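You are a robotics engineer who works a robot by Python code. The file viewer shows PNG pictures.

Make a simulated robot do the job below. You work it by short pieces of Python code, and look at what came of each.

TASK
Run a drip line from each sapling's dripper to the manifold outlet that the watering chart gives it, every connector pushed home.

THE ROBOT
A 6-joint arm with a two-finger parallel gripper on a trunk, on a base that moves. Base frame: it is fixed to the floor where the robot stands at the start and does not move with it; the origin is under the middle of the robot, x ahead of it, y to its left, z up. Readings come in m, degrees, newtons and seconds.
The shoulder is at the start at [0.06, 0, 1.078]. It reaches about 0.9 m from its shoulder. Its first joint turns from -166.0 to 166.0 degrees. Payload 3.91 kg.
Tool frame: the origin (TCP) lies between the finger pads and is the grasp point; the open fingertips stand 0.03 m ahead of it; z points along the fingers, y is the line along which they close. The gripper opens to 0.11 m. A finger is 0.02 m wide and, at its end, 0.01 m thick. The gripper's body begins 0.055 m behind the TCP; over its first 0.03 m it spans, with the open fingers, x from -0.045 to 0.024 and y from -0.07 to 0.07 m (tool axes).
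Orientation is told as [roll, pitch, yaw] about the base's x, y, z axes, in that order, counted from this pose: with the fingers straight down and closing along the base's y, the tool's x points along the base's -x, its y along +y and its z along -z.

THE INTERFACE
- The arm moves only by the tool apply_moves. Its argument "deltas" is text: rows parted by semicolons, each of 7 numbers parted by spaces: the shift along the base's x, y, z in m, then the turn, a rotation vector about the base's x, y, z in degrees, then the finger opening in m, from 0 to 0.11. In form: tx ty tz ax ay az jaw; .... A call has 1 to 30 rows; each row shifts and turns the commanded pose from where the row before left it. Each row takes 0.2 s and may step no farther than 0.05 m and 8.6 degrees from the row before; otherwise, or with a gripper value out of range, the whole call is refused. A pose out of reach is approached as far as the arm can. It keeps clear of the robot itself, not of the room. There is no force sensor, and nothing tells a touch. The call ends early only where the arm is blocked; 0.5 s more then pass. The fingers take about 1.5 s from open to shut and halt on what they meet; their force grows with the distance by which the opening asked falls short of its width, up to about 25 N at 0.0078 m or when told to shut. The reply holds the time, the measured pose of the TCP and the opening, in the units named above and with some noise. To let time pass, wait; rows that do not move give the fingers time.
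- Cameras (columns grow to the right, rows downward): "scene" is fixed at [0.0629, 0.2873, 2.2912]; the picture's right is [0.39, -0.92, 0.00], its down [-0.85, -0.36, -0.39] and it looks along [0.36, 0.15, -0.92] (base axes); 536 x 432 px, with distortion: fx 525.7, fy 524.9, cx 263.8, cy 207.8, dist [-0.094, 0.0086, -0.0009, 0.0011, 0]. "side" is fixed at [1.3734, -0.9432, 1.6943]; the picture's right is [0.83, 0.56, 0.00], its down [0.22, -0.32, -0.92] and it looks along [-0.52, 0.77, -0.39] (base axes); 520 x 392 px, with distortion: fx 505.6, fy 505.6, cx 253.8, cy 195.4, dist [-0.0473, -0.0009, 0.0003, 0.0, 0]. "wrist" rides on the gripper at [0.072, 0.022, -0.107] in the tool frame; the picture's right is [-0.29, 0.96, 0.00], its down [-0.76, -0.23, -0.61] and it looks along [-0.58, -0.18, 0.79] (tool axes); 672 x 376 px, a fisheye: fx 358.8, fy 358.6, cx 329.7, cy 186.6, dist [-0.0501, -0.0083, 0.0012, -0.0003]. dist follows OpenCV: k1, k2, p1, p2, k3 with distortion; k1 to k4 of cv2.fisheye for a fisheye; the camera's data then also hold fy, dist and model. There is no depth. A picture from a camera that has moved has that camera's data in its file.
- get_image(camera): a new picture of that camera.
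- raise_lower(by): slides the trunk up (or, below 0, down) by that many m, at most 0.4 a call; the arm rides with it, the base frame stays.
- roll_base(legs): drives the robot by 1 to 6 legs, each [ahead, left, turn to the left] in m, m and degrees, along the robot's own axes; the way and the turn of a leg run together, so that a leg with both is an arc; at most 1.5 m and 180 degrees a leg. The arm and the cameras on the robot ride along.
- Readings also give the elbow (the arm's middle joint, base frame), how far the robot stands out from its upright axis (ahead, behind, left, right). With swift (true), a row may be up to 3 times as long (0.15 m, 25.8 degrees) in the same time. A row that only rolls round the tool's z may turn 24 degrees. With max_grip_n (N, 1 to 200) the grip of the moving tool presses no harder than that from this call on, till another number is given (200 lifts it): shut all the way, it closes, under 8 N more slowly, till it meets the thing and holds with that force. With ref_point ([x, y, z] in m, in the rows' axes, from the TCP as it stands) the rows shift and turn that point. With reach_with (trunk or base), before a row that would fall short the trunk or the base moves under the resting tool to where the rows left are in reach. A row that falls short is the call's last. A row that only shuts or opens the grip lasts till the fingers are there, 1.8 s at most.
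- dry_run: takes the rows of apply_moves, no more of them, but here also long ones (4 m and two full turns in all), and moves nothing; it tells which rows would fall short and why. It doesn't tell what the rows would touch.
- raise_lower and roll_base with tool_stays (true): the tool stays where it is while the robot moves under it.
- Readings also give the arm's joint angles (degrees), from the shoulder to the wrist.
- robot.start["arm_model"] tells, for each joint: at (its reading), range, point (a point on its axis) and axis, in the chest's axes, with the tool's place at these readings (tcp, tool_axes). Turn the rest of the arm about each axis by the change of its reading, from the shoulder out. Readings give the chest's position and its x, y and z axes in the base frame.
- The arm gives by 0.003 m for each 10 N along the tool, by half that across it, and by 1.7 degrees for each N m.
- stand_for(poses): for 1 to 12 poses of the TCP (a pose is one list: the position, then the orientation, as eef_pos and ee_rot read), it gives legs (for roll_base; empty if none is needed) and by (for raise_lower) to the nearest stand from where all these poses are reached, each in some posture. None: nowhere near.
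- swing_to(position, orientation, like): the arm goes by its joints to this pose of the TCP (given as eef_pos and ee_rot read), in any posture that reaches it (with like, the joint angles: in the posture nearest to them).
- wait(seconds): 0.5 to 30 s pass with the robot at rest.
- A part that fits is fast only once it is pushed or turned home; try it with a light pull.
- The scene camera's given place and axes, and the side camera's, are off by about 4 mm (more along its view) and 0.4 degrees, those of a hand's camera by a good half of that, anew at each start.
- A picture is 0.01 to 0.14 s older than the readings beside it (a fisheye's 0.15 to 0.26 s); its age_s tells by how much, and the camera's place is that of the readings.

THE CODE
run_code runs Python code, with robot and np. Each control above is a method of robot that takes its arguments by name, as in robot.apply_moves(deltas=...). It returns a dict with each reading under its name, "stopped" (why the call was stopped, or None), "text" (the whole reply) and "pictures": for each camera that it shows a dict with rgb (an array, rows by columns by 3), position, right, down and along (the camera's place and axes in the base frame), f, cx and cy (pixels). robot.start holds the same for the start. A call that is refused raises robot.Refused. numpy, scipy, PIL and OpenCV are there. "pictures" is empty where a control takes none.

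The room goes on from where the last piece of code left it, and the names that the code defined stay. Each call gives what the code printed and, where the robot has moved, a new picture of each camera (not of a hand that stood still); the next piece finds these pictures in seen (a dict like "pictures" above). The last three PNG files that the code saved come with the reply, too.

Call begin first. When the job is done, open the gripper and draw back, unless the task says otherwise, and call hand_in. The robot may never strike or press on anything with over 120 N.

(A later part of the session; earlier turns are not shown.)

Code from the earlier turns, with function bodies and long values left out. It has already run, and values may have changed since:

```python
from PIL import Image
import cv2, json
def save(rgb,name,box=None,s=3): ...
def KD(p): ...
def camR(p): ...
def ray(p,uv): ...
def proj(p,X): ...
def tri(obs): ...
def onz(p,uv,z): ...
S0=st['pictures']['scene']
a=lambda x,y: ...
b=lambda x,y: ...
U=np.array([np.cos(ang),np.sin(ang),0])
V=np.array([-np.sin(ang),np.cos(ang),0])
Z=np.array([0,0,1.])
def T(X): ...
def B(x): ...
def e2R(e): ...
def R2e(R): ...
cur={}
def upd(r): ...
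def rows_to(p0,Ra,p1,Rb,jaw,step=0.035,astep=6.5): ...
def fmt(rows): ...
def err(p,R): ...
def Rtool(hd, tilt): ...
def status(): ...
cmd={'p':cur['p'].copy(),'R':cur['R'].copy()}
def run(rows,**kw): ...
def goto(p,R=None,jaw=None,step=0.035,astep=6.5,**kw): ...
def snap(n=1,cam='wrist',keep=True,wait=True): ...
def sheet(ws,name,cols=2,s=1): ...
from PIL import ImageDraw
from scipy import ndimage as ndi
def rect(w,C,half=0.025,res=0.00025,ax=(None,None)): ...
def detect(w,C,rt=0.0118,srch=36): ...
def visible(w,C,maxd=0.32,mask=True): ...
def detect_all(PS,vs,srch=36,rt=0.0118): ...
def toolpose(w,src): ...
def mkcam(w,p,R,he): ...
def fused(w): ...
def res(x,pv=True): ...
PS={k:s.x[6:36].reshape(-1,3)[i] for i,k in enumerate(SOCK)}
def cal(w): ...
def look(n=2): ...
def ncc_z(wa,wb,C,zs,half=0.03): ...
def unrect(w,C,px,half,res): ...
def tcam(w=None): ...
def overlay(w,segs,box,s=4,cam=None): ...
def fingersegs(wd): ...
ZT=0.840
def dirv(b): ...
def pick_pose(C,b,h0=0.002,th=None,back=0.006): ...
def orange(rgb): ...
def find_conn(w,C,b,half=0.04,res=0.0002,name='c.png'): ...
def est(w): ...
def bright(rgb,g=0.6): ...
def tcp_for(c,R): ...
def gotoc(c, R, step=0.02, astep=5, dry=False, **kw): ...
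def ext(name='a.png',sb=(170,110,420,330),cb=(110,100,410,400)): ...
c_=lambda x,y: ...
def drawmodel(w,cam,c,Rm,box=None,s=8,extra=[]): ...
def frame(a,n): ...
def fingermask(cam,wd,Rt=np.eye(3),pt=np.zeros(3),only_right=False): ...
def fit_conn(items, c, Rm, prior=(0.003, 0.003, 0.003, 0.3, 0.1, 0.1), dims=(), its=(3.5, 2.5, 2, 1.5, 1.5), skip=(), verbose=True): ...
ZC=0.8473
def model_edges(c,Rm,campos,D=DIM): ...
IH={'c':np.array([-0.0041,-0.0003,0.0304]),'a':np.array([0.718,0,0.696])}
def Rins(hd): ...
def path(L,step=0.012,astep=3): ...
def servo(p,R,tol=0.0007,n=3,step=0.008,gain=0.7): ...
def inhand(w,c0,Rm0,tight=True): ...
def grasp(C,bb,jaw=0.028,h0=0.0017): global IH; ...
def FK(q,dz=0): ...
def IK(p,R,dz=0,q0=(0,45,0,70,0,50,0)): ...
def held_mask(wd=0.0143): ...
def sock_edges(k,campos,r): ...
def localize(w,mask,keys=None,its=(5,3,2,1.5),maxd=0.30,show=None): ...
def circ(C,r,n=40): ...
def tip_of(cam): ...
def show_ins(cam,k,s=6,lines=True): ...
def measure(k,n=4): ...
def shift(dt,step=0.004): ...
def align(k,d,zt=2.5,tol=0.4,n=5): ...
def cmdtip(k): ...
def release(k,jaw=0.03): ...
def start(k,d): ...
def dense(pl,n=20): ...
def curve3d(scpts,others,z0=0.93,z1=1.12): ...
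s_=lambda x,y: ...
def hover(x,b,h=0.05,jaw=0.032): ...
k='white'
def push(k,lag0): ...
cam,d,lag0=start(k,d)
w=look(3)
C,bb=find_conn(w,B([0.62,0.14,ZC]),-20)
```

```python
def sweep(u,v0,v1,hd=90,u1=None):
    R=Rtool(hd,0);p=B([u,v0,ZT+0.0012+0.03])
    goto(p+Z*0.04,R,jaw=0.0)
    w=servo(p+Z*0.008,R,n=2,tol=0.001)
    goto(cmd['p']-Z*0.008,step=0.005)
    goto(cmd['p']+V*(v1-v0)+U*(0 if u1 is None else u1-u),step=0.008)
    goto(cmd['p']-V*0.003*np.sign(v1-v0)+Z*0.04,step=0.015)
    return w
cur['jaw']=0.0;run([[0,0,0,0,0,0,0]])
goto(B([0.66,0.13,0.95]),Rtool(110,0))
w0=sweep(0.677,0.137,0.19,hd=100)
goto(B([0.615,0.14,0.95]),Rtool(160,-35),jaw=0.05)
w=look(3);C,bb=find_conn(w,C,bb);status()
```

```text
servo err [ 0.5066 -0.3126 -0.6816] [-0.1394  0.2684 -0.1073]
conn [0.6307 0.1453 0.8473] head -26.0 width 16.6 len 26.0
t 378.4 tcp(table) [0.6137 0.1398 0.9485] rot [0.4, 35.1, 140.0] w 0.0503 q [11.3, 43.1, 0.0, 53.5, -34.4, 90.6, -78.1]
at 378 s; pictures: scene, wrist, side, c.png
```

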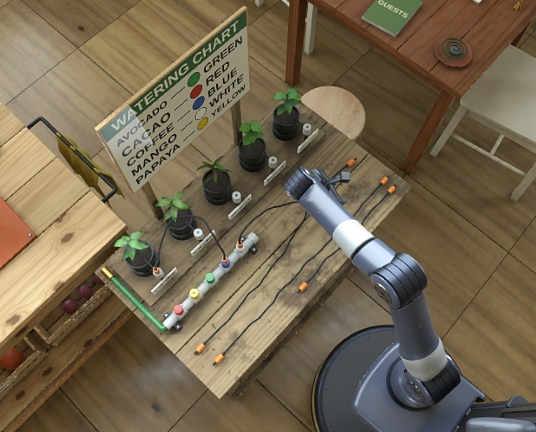

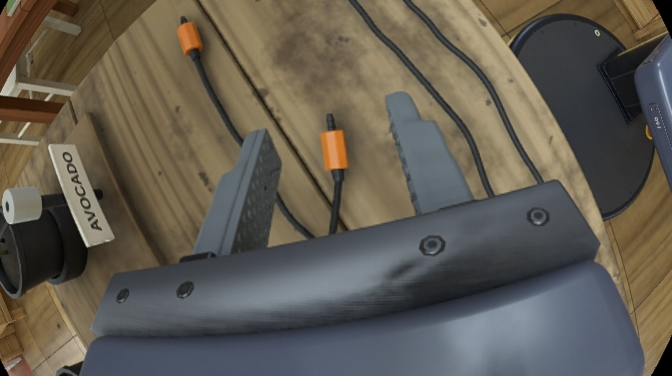

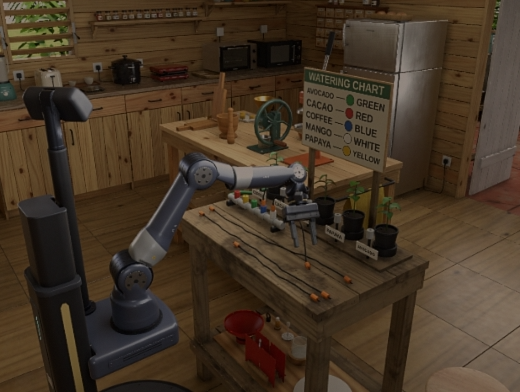

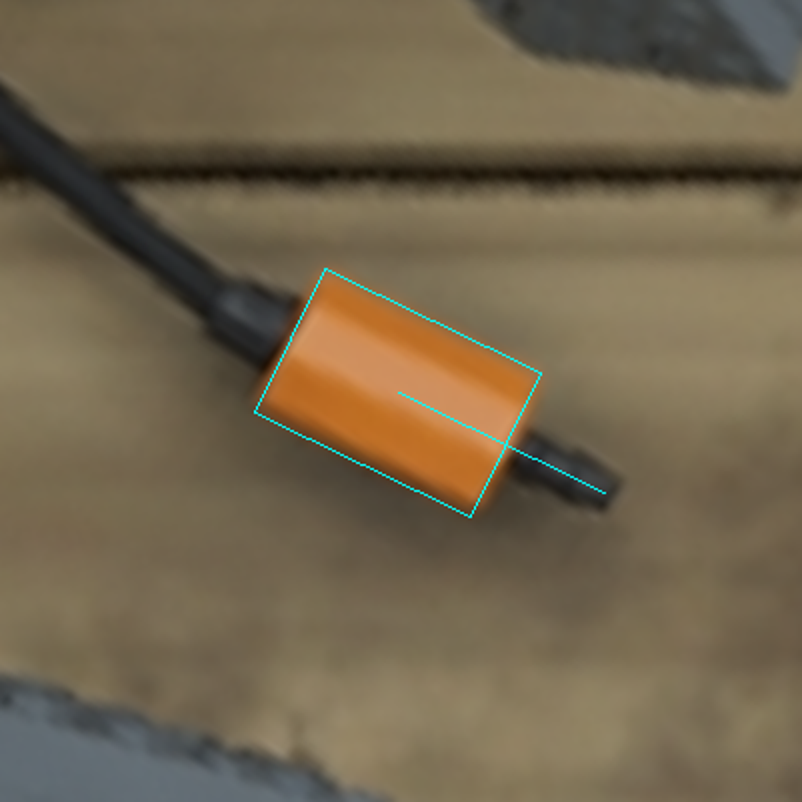

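```python
C3R=(C.copy(),bb)
goto(B([0.50,0.06,1.0]),Rtool(110,0),jaw=0.0)
w0=sweep(0.325,0.04,0.11,hd=90)
goto(B([0.40,0.04,1.0]),Rtool(90,-20),jaw=0.11);w=look(2)
sc=snap(3,'scene',wait=False)
def topview(w,name,u0=0,u1=0.86,v0=-0.02,v1=0.3,z=0.843,res=0.0006):
    gx,gy=np.meshgrid(np.arange(u0,u1,res),np.arange(v1,v0,-res));X=B(np.c_[gx.ravel(),gy.ravel(),np.full(gx.size,z)])
    uv=proj(w,X).reshape(gx.shape+(2,)).astype(np.float32);im=Image.fromarray(cv2.remap(w['rgb'],uv[...,0],uv[...,1],cv2.INTER_CUBIC));d=ImageDraw.Draw(im)
    for u in np.arange(np.ceil(u0*20)/20,u1,0.05):
        d.text(((u-u0)/res,2),'%.2f'%u,fill=(255,255,0))
        for v in np.arange(np.ceil(v0*20)/20,v1,0.05):
            x,y=(u-u0)/res,(v1-v)/res;d.line([x-3,y,x+3,y],fill=(0,255,255));d.line([x,y-3,x,y+3],fill=(0,255,255))
    for v in np.arange(np.ceil(v0*20)/20,v1,0.05): d.text((2,(v1-v)/res),'%.2f'%v,fill=(255,255,0))
    im.save(name)
topview(w,'a.png',0.1,0.75)
```

```text
servo err [ 0.3001 -0.3604 -0.2612] [0.078  0.0931 0.1026]
at 392 s; pictures: scene, wrist, side, a.png
```

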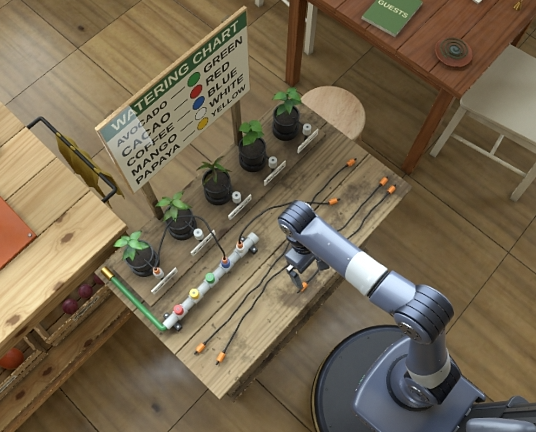

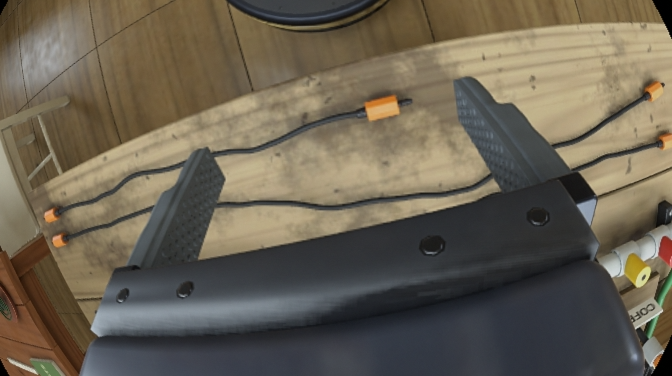

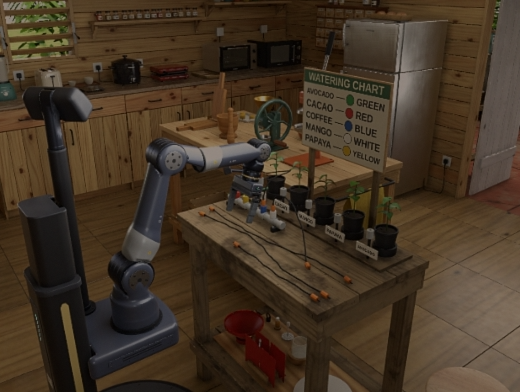

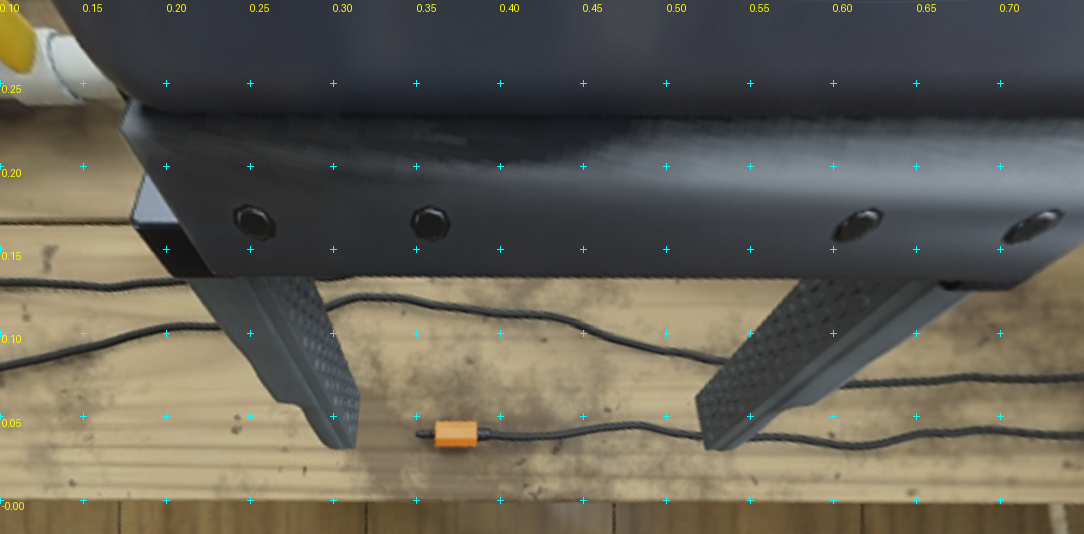

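```python
for uv in [(126,228),(0,372),(60,300)]: print(T(onz(S0,uv,0.85)))
_pp=pick_pose
def pick_pose(C,b,h0=0.002,th=None,back=0.0073): return _pp(C,b,h0,th,back)
goto(B([0.41,0.04,0.98]),Rtool(30,-30),jaw=0.032)
C,bb=hover([0.373,0.039],180)
wa,wb=grasp(C,bb,jaw=0.028)
k='red'
ok=path([([0.37,0.04,0.885],0,-45),([0.20,0.043,0.89],0,-45),([0.10,0.048,0.93],15,-20),([0.045,0.06,0.96],50,20)],0.012,4)
sd,sc=ext(sb=(150,120,400,330));status()
```

```text
[0.1499 0.5323 0.85  ]
[-0.3688  0.4739  0.85  ]
[-0.1241  0.5074  0.85  ]
conn [0.3721 0.0391 0.8473] head 180.25 width 16.8 len 27.4
conn [0.3714 0.0394 0.8473] head 180.25 width 16.6 len 27.4
servo err [-0.6566  0.2887 -1.0203] [0.1056 0.0114 0.1722]
at grasp [ 0.1275 -0.6249 -0.7833]
width 0.0142
prior [-0.0008 -0.0002  0.0308] [0.7064 0.     0.7079]
n 85 rms 0.38 d(a,n,s)mm [-0.8347  0.0629  0.0456] roll,yaw,pitch [-3.2526  0.2725  0.1506] sd [0.0755 0.1448 0.0433] [0.414  0.1266 0.2828] {}
n 85 rms 0.37 d(a,n,s)mm [-1.0756  0.6403  0.1557] roll,yaw,pitch [-3.6441  0.2232  0.5283] sd [0.2119 0.5118 0.1021] [0.4304 0.1386 0.5263] {}
in hand [-0.0013 -0.0002  0.0302] [ 0.7081 -0.0048  0.7061]
t 412.3 tcp(table) [0.0365 0.0506 0.9848] rot [-0.1, -20.1, 30.1] w 0.0142 q [-47.2, 40.7, 0.0, 46.9, -20.1, 91.7, 87.7]
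at 413 s; pictures: scene, wrist, side, c.png, b.png, a.png
```

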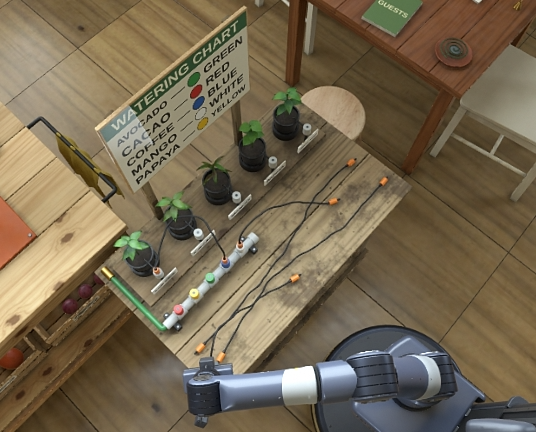

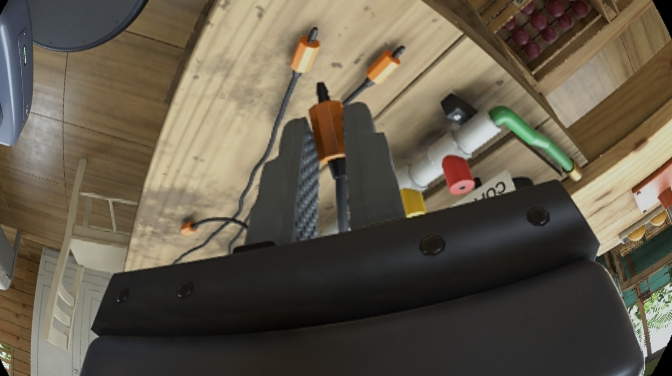

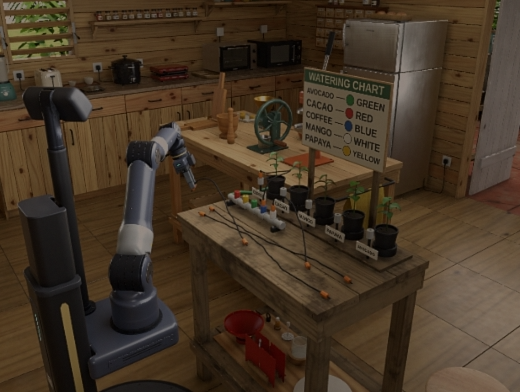

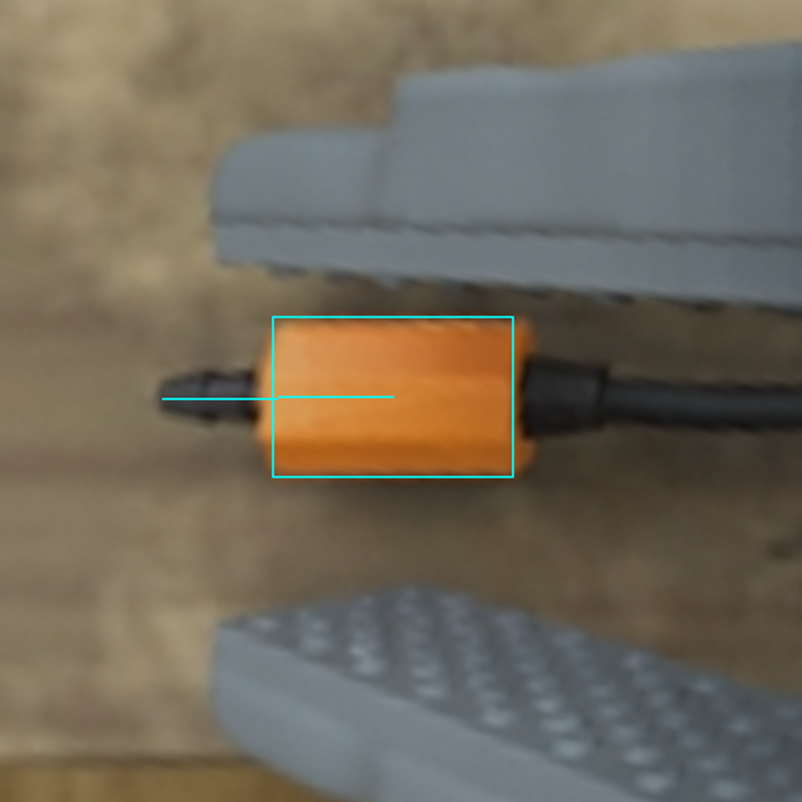

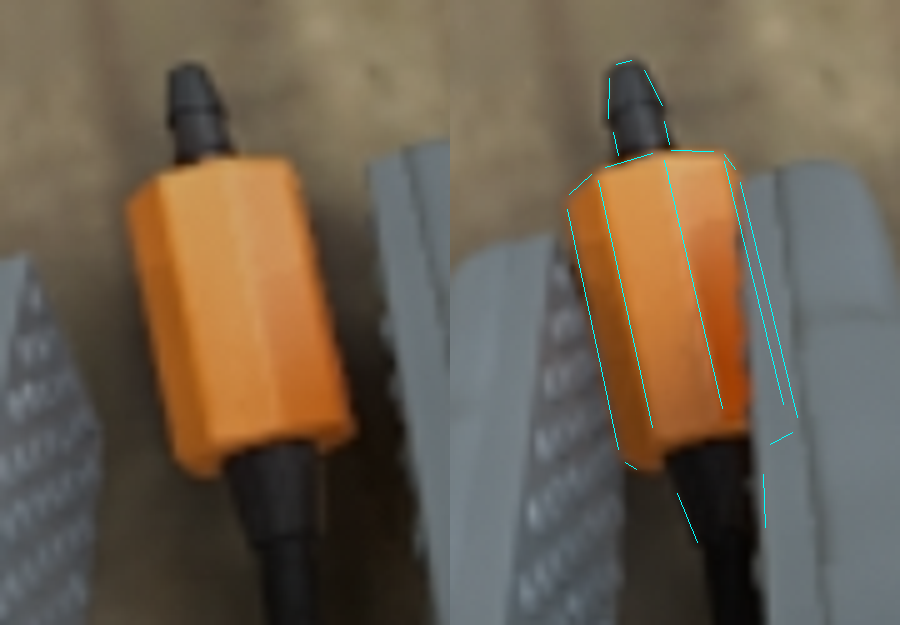

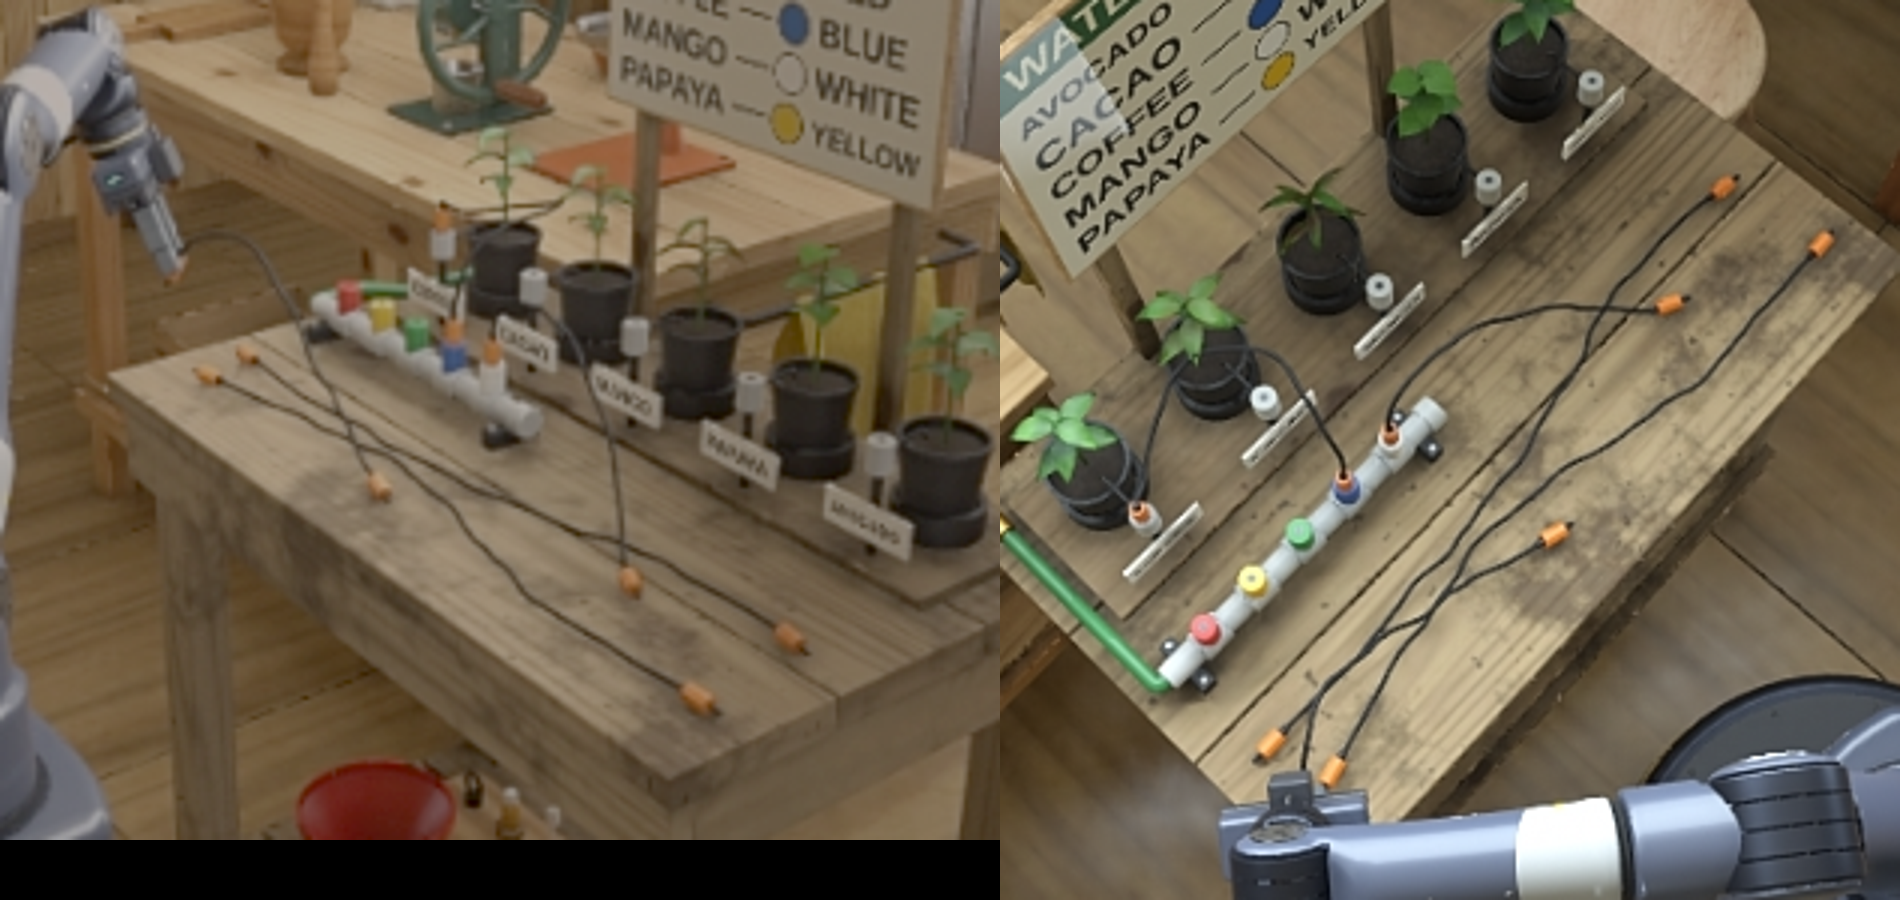

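```python
ok=path([([0.01,0.045,0.96],50,20),([0.055,0.13,0.96],70,35)],0.01,4)
gotoc(PS[k]+Z*(0.0244+0.018)-V*0.03,Rins(88),step=0.012,astep=4)
gotoc(PS[k]+Z*(0.0244+0.010),Rins(88),step=0.008)
cam,d=measure(k);inhand(cam,IH['c'],IH['R'])
sheet([show_ins(cam,k,4),show_ins(cam,k,4,lines=False)],'c.png');status()
```

```text
loc n 153 med 0.37 dp [ 0.1 -0.1 -0.4] dr [-0.02 -0.09  0.12] r 11.76
tip-socket (u,v,z) mm [-1.06 -0.03  7.75] axis [ 0.002  0.002 -1.   ] w 0.0142
n 77 rms 0.45 d(a,n,s)mm [-0.0399 -0.0738 -0.1878] roll,yaw,pitch [ 0.9721 -0.2993 -0.0014] sd [0.0858 0.1466 0.0526] [0.4494 0.1356 0.2923] {}
t 420.5 tcp(table) [0.0866 0.2132 0.9619] rot [0.3, -45.2, 67.7] w 0.0142 q [-35.2, 41.0, 0.0, 58.7, -36.1, 47.9, 55.3]
at 421 s; pictures: scene, wrist, side, c.png
```

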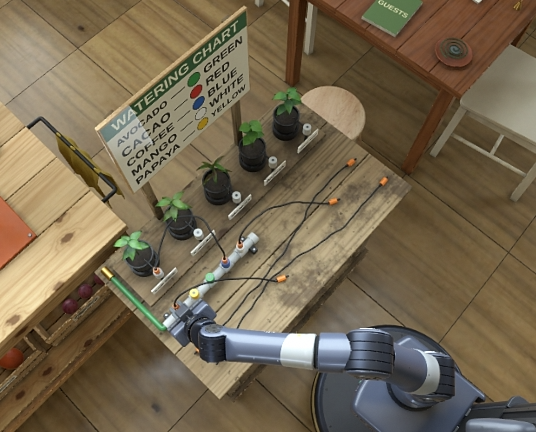

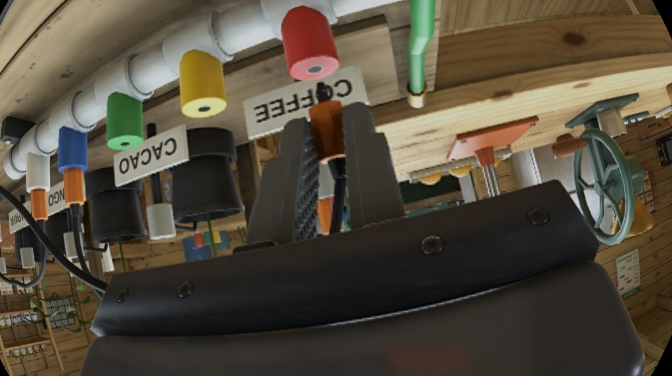

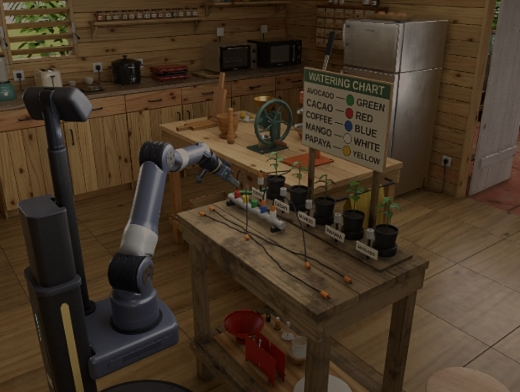

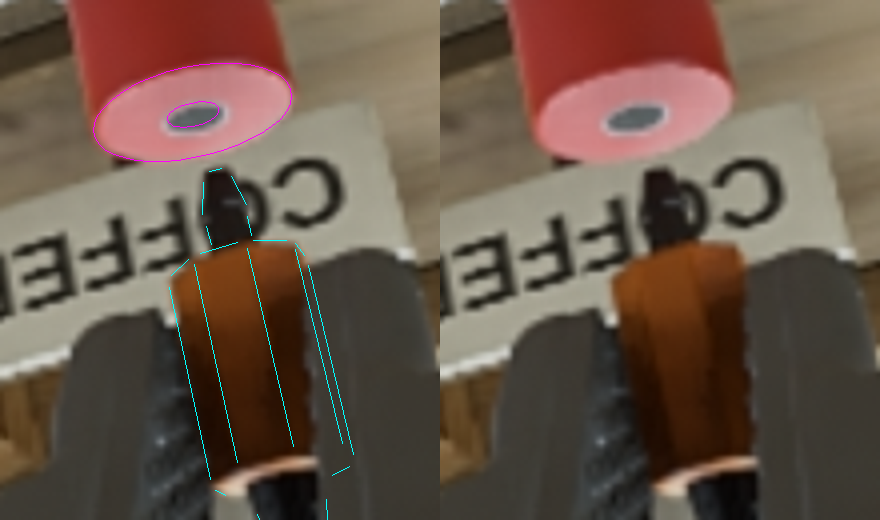

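```python
cam,d,lag0=start(k,d)
if d[2]<-1.3: ok=push(k,lag0)
```

```text
loc n 154 med 0.38 dp [-0.2  0.4 -0.5] dr [-0.02 -0.06  0.15] r 11.76
tip-socket (u,v,z) mm [-0.08 -0.58  2.84] axis [ 0.002  0.001 -1.   ] w 0.0142
 loc n 154 med 0.43 dp [-0.   0.6 -0.1] dr [ 0.01 -0.06  0.17] r 11.72
tip-socket (u,v,z) mm [0.17 0.3  2.56] axis [ 0.002  0.002 -1.   ] w 0.0142
 loc n 143 med 0.36 dp [ 0.6 -0.6 -0.3] dr [-0.03 -0.11  0.04] r 11.86
tip-socket (u,v,z) mm [ 0.11  0.82 -3.13] axis [ 0.003  0.003 -1.   ] w 0.0142
lag -1.9177439306894417 -1.5490313533049749
 loc n 142 med 0.36 dp [-0.3  0.1  0.2] dr [-0.04 -0.08  0.07] r 11.90
tip-socket (u,v,z) mm [ 0.08  0.55 -5.43] axis [ 0.004  0.004 -1.   ] w 0.0142
    lag 1.1
 loc n 142 med 0.48 dp [ 0.  -0.1  0.5] dr [-0.05 -0.12  0.04] r 11.82
tip-socket (u,v,z) mm [ 0.17  0.92 -6.84] axis [ 0.003  0.006 -1.   ] w 0.0142
    lag 2.7
 loc n 145 med 0.48 dp [0.8 0.6 0.6] dr [-0.07 -0.07  0.06] r 11.86
tip-socket (u,v,z) mm [ 0.1   0.57 -7.54] axis [ 0.002  0.009 -1.   ] w 0.0142
    lag 5.0
 loc n 148 med 0.44 dp [ 0.5  0.2 -0.1] dr [-0.09 -0.11  0.09] r 11.82
tip-socket (u,v,z) mm [ 0.24  1.02 -8.56] axis [ 0.002  0.012 -1.   ] w 0.0142
    lag 5.9
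 loc n 135 med 0.43 dp [ 0.1 -0.1  0.2] dr [-0.08 -0.13  0.01] r 11.82
tip-socket (u,v,z) mm [  0.12   0.47 -11.91] axis [ 0.004  0.007 -1.   ] w 0.0142
    lag 4.6
 loc n 135 med 0.48 dp [-0.1  0.3  1.2] dr [-0.04 -0.2   0.04] r 11.86
tip-socket (u,v,z) mm [  0.05   0.59 -12.54] axis [ 0.006  0.01  -1.   ] w 0.0142
    lag 6.0
 loc n 137 med 0.42 dp [ 0.2 -0.1  0.9] dr [-0.1  -0.27  0.  ] r 11.77
tip-socket (u,v,z) mm [  0.17   0.73 -12.67] axis [ 0.006  0.011 -1.   ] w 0.0142
    lag 7.8
 loc n 136 med 0.43 dp [-0.2  0.4 -0.6] dr [-0.02 -0.09  0.06] r 11.89
tip-socket (u,v,z) mm [  0.     0.51 -12.16] axis [ 0.005 -0.004 -1.   ] w 0.0142
 loc n 135 med 0.46 dp [ 0.2 -0.2  0.8] dr [-0.09 -0.19 -0.03] r 11.77
tip-socket (u,v,z) mm [  0.13   0.65 -12.64] axis [ 0.004  0.008 -1.   ] w 0.0142
seated and holds: True
at 436 s; pictures: scene, wrist, side, b.png, c.png
```

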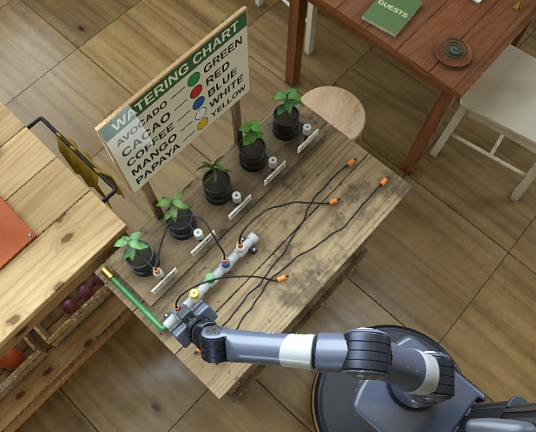

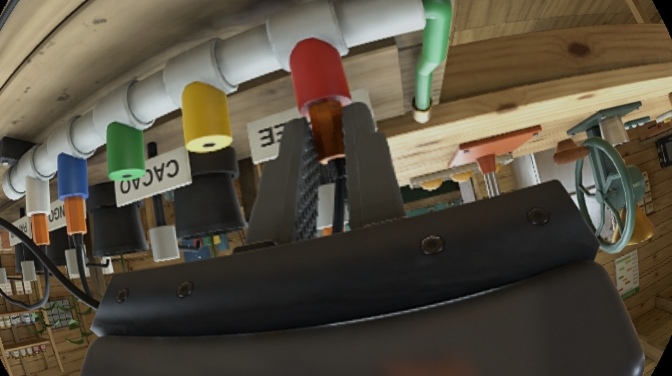

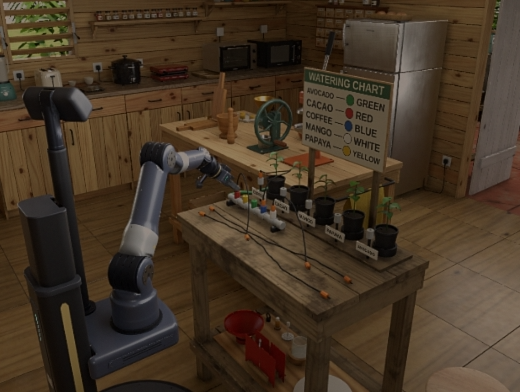

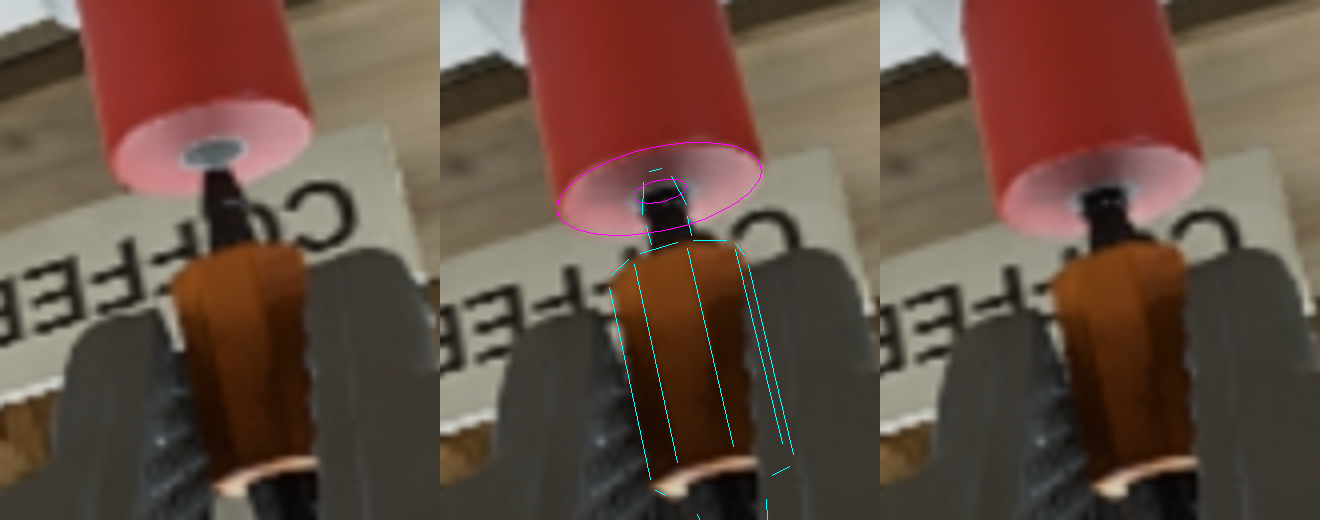

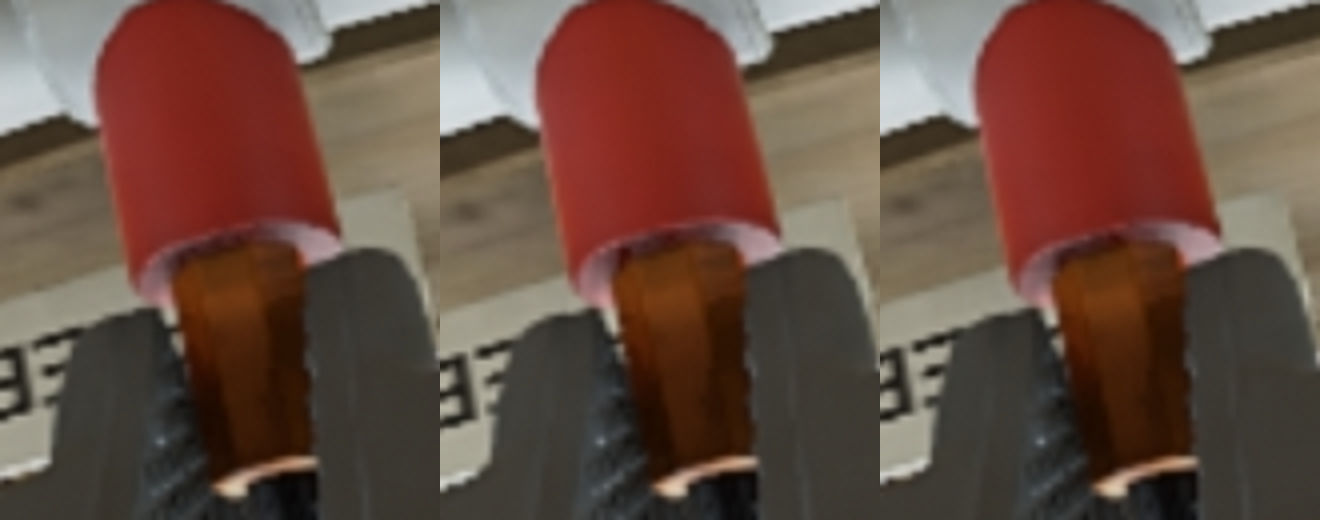

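```python
w=release(k);save(w['rgb'],'b.png',(240,20,420,200),3)
goto(B([0.12,0.08,1.03]),Rtool(100,25),jaw=0.06)
goto(B([0.28,0.07,1.03]),Rtool(130,-5),jaw=0.06)
C=onz(S0,(282,278),ZC);print(T(C))
goto(C+Z*0.10-dirv(-25)*0.02,Rtool(155,-35))
w=look(3);C,bb=find_conn(w,C,-25);status()
```

```text
[0.3519 0.0955 0.8473]
conn [0.3475 0.0967 0.8473] head -28.0 width 8.8 len 26.3
t 445.2 tcp(table) [0.3329 0.1037 0.9449] rot [0.3, 35.2, 135.2] w 0.0602 q [-17.6, 42.4, 0.0, 55.4, -25.7, 106.6, -48.3]
at 445 s; pictures: scene, wrist, side, b.png, c.png
```

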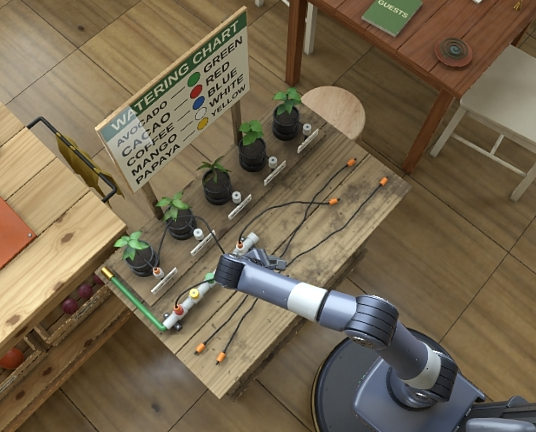

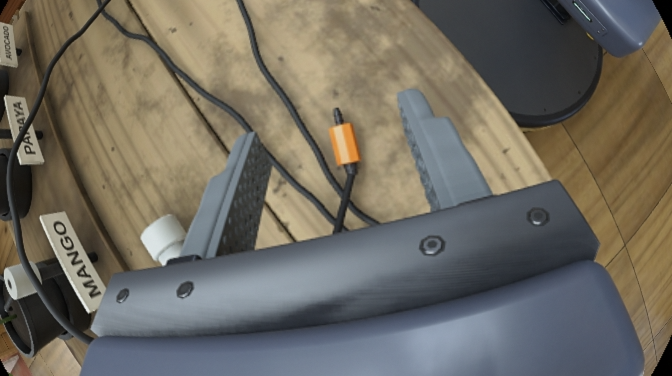

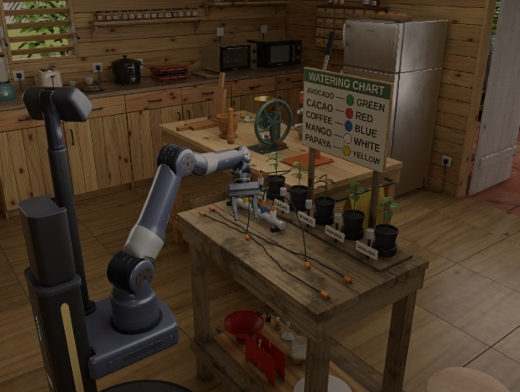

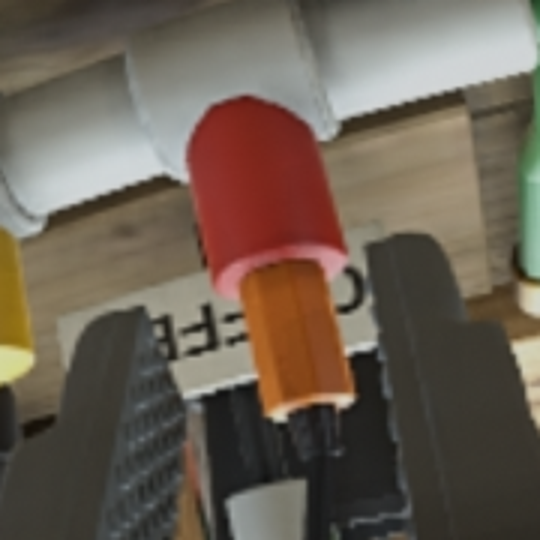

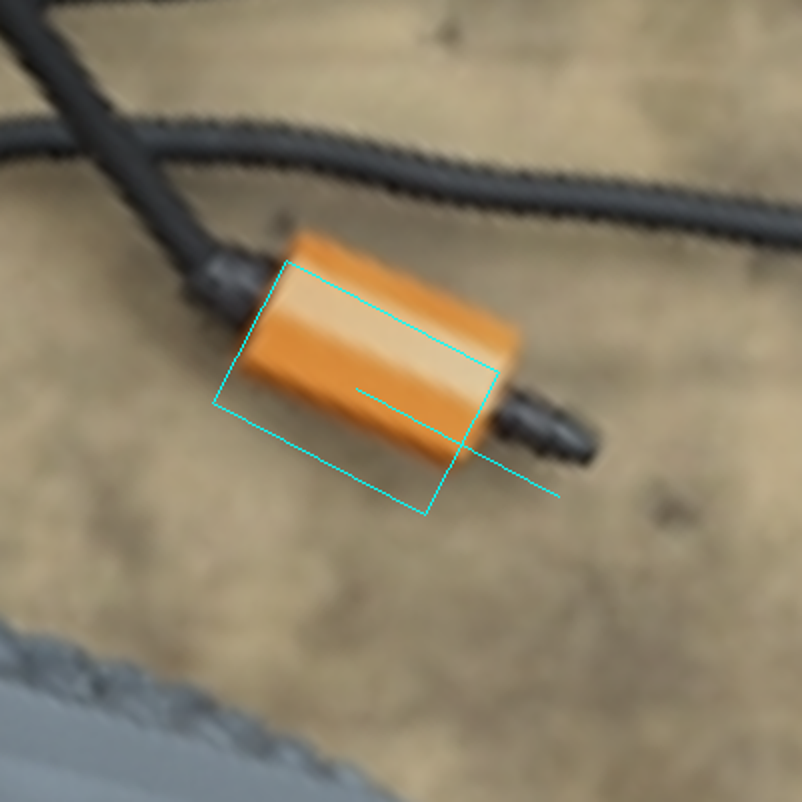

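```python
def find_conn(w,C,b,half=0.04,res=0.0002,name='c.png'):
    C=np.array(C,float);im=rect(w,C,half,res);m=ndi.binary_opening(orange(im),iterations=2)
    k_=cv2.getStructuringElement(cv2.MORPH_ELLIPSE,(45,45));m=cv2.morphologyEx(m.astype(np.uint8),cv2.MORPH_CLOSE,k_)>0
    lab,n=ndi.label(m);N=round(half/res)
    cands=[(np.hypot(*(np.array(ndi.center_of_mass(lab==i))-N)),i) for i in range(1,n+1) if (lab==i).sum()*res*res>1.5e-4]
    i=min(cands)[1];ys,xs=np.nonzero(lab==i)
    mm=np.zeros(m.shape,np.uint8);cv2.fillConvexPoly(mm,cv2.convexHull(np.c_[xs,ys].astype(np.int32)),1);ys,xs=np.nonzero(mm)
    pts=np.c_[xs-N,N-ys]*res
    bs=np.arange(b-40,b+40,0.25);ws=[np.ptp(np.percentile(pts@np.array([-np.sin(np.radians(t)),np.cos(np.radians(t))]),[0.3,99.7])) for t in bs]
    bb=bs[np.argmin(ndi.gaussian_filter1d(ws,6))]
    a2=np.array([np.cos(np.radians(bb)),np.sin(np.radians(bb))]);n2=np.array([-a2[1],a2[0]])
    c2=pts.mean(0);Cn=C+c2[0]*U+c2[1]*V
    L=np.ptp(np.percentile(pts@a2,[0.5,99.5]))
    I=Image.fromarray(im);d=ImageDraw.Draw(I);px=lambda q:(N+q[0]/res,N-q[1]/res)
    d.line([px(c2+s1*0.012*a2+s2*0.008*n2) for s1,s2 in((1,1),(1,-1),(-1,-1),(-1,1),(1,1))],fill=(0,255,255));d.line([px(c2),px(c2+0.023*a2)],fill=(0,255,255))
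    I.save(name)
    print('conn',T(Cn),'head',bb,'width %.1f len %.1f'%(min(ws)*1000,L*1000))
    assert 0.0145<min(ws)<0.0185 and 0.023<L<0.030,'odd size'
    return Cn,bb
C,bb=find_conn(w,C,-25)
goto(B([0.39,0.08,0.96]),Rtool(110,0),jaw=0.0)
w0=sweep(0.397,0.088,0.132,hd=100)
goto(B([0.38,0.09,0.96]),Rtool(130,-10),jaw=0.05)
goto(C+Z*0.09-dirv(-25)*0.015,Rtool(155,-38))
w=look(3);C,bb=find_conn(w,C,bb);status()
p,R=pick_pose(C,bb);print(IK(p,R,0,cur['r']['joint angles']))
```

```text
conn [0.3495 0.1004 0.8473] head -25.25 width 16.8 len 26.4
servo err [0.1576 0.3389 0.7441] [ 0.0927  0.2412 -0.0311]
conn [0.35   0.1003 0.8473] head -24.5 width 16.5 len 26.4
t 458.7 tcp(table) [0.3345 0.1064 0.9342] rot [0.3, 38.1, 135.0] w 0.05 q [-18.0, 44.3, 0.0, 54.9, -27.3, 107.5, -47.9]
(array([-20.,  52.,   0.,  57., -31., 105., -43.]), 0.0)
at 459 s; pictures: scene, wrist, side, c.png
```

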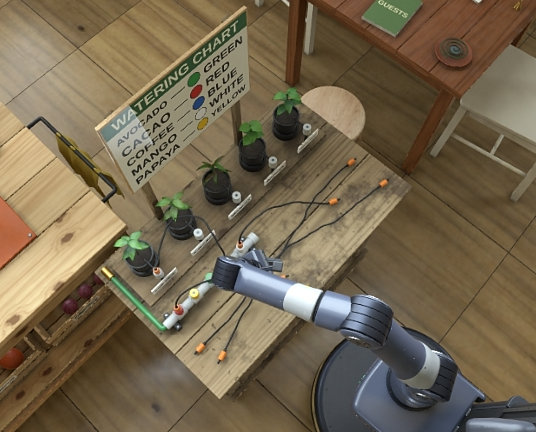

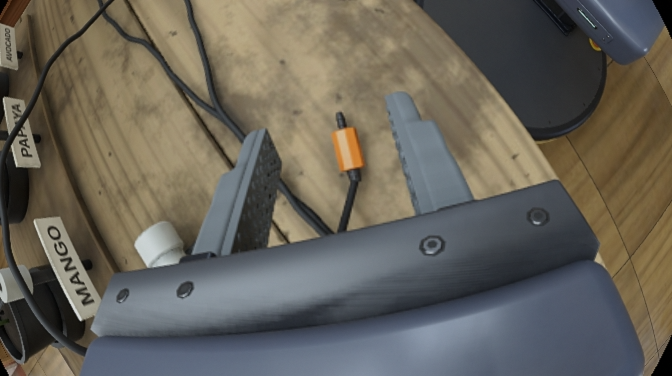

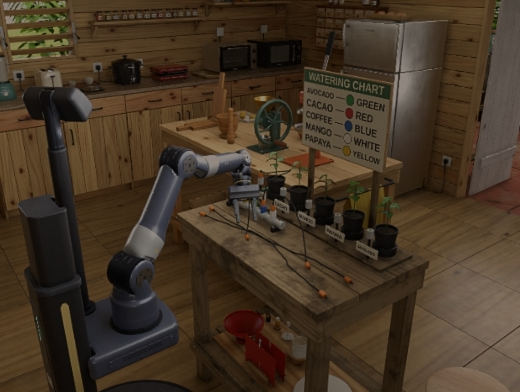

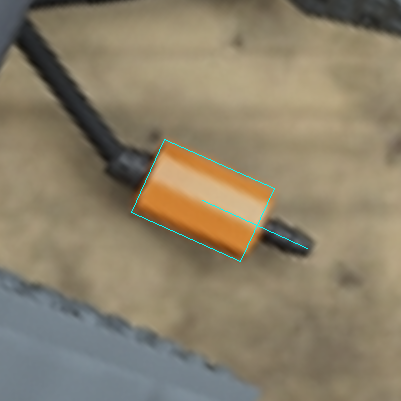

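```python
goto(p+Z*0.025,R,jaw=0.028,step=0.012)
sd=snap(6,'side');sc=snap(6,'scene',wait=False)
def boxsegs(p,R,x0,x1,y,z0,z1):
    P=[p+R@np.array([x,yy,z]) for z in(z0,z1) for x,yy in((x0,-y),(x1,-y),(x1,y),(x0,y))]
    return [([P[i],P[j]],(255,0,255)) for i,j in((0,1),(1,2),(2,3),(3,0),(4,5),(5,6),(6,7),(7,4),(0,4),(1,5),(2,6),(3,7))]
sd2=dict(sd);sd2['rgb']=bright(sd['rgb'])
sheet([overlay(sd2,boxsegs(cur['p'],cur['R'],-0.045,0.024,0.07,-0.055,-0.085),(200,160,300,250),7),overlay(sd2,[],(200,160,300,250),7)],'a.png')
```

```text
at 461 s; pictures: scene, wrist, side, a.png
```

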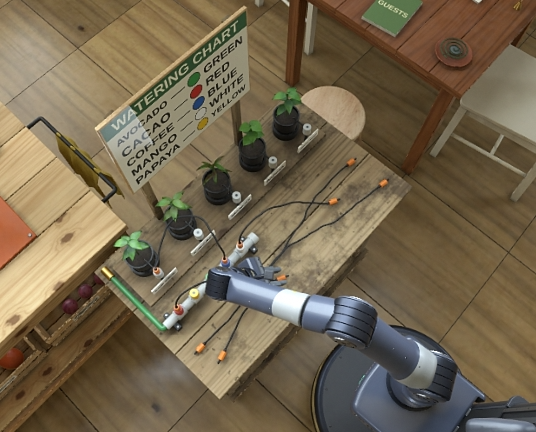

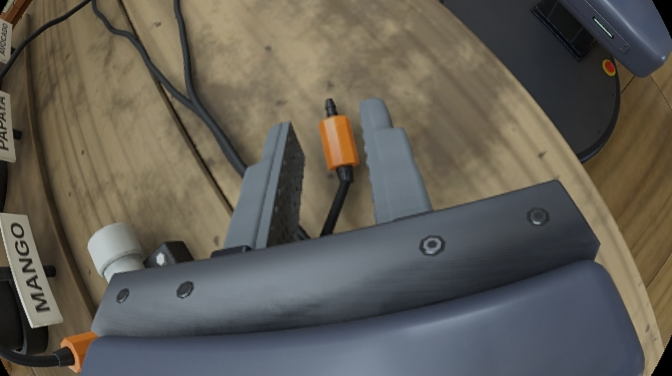

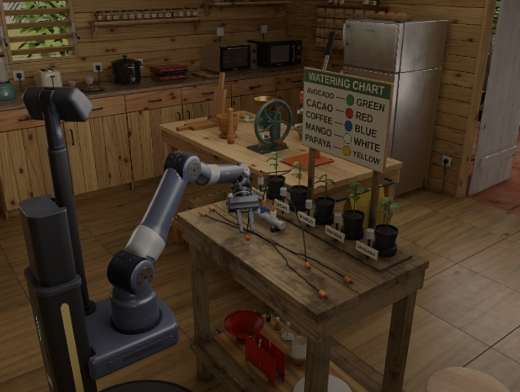

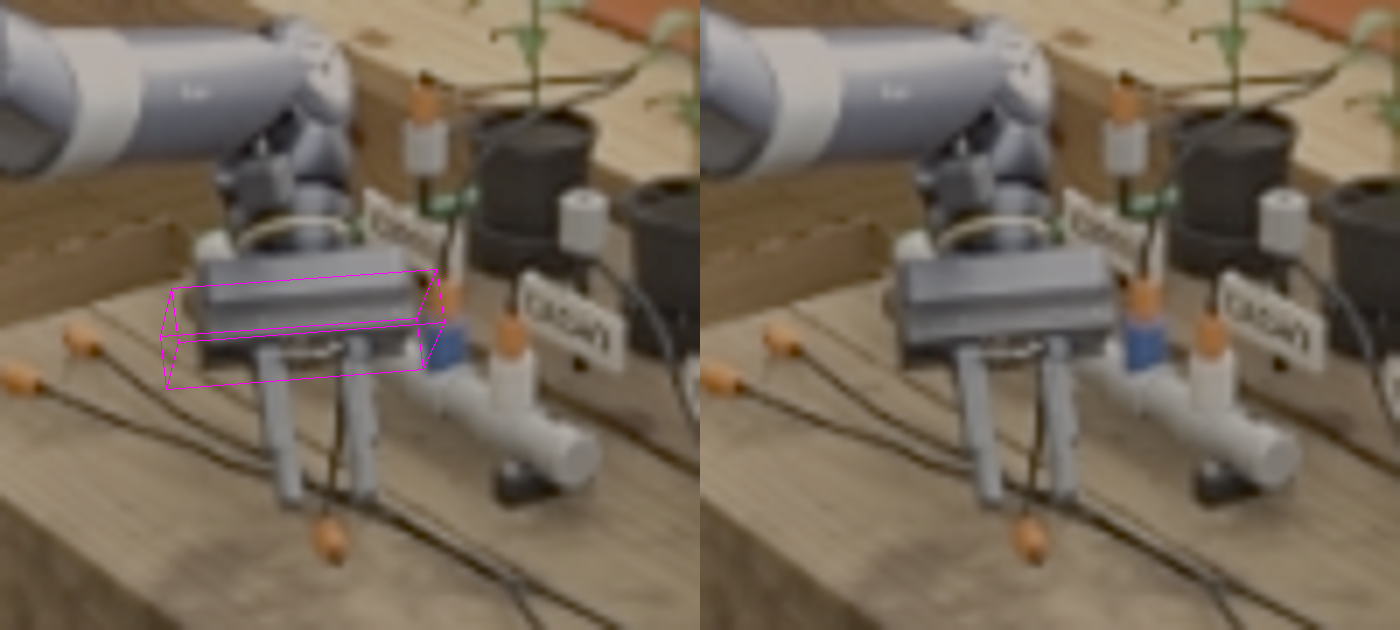

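```python
wa,wb=grasp(C,bb,jaw=0.028)
k='cacao'
ok=path([([0.345,0.10,0.89],155,-45),([0.30,0.11,0.99],135,-5),([0.25,0.15,1.02],95,30),([0.228,0.245,1.01],62,45)],0.012,4)
w=look(2);sd,sc=ext(sb=(150,120,400,330));status()
```

```text
conn [0.351  0.0998 0.8473] head -24.25 width 16.7 len 28.0
servo err [ 0.283  -0.9256 -0.9334] [-0.3385  0.0759  0.0349]
at grasp [ 0.3371  0.8333 -0.2822]
width 0.0145
prior [-0.0007 -0.0002  0.0313] [0.7075 0.     0.7067]
n 81 rms 0.46 d(a,n,s)mm [-1.1919 -0.0716 -0.1609] roll,yaw,pitch [4.567  0.4054 0.3019] sd [0.0746 0.1437 0.0528] [0.4966 0.1449 0.293 ] {}
n 82 rms 0.45 d(a,n,s)mm [-0.7086 -1.4073 -0.4079] roll,yaw,pitch [4.7244 0.125  1.6085] sd [0.2188 0.5367 0.1091] [0.4894 0.1341 0.5696] {}
in hand [-0.0016 -0.0004  0.0305] [ 0.7114 -0.0069  0.7027]
t 477.7 tcp(table) [0.2179 0.2251 1.0288] rot [0.3, -45.4, 42.0] w 0.0145 q [-27.5, 36.6, 0.0, 54.5, -40.4, 65.8, 66.0]
at 478 s; pictures: scene, wrist, side, c.png, b.png, a.png
```

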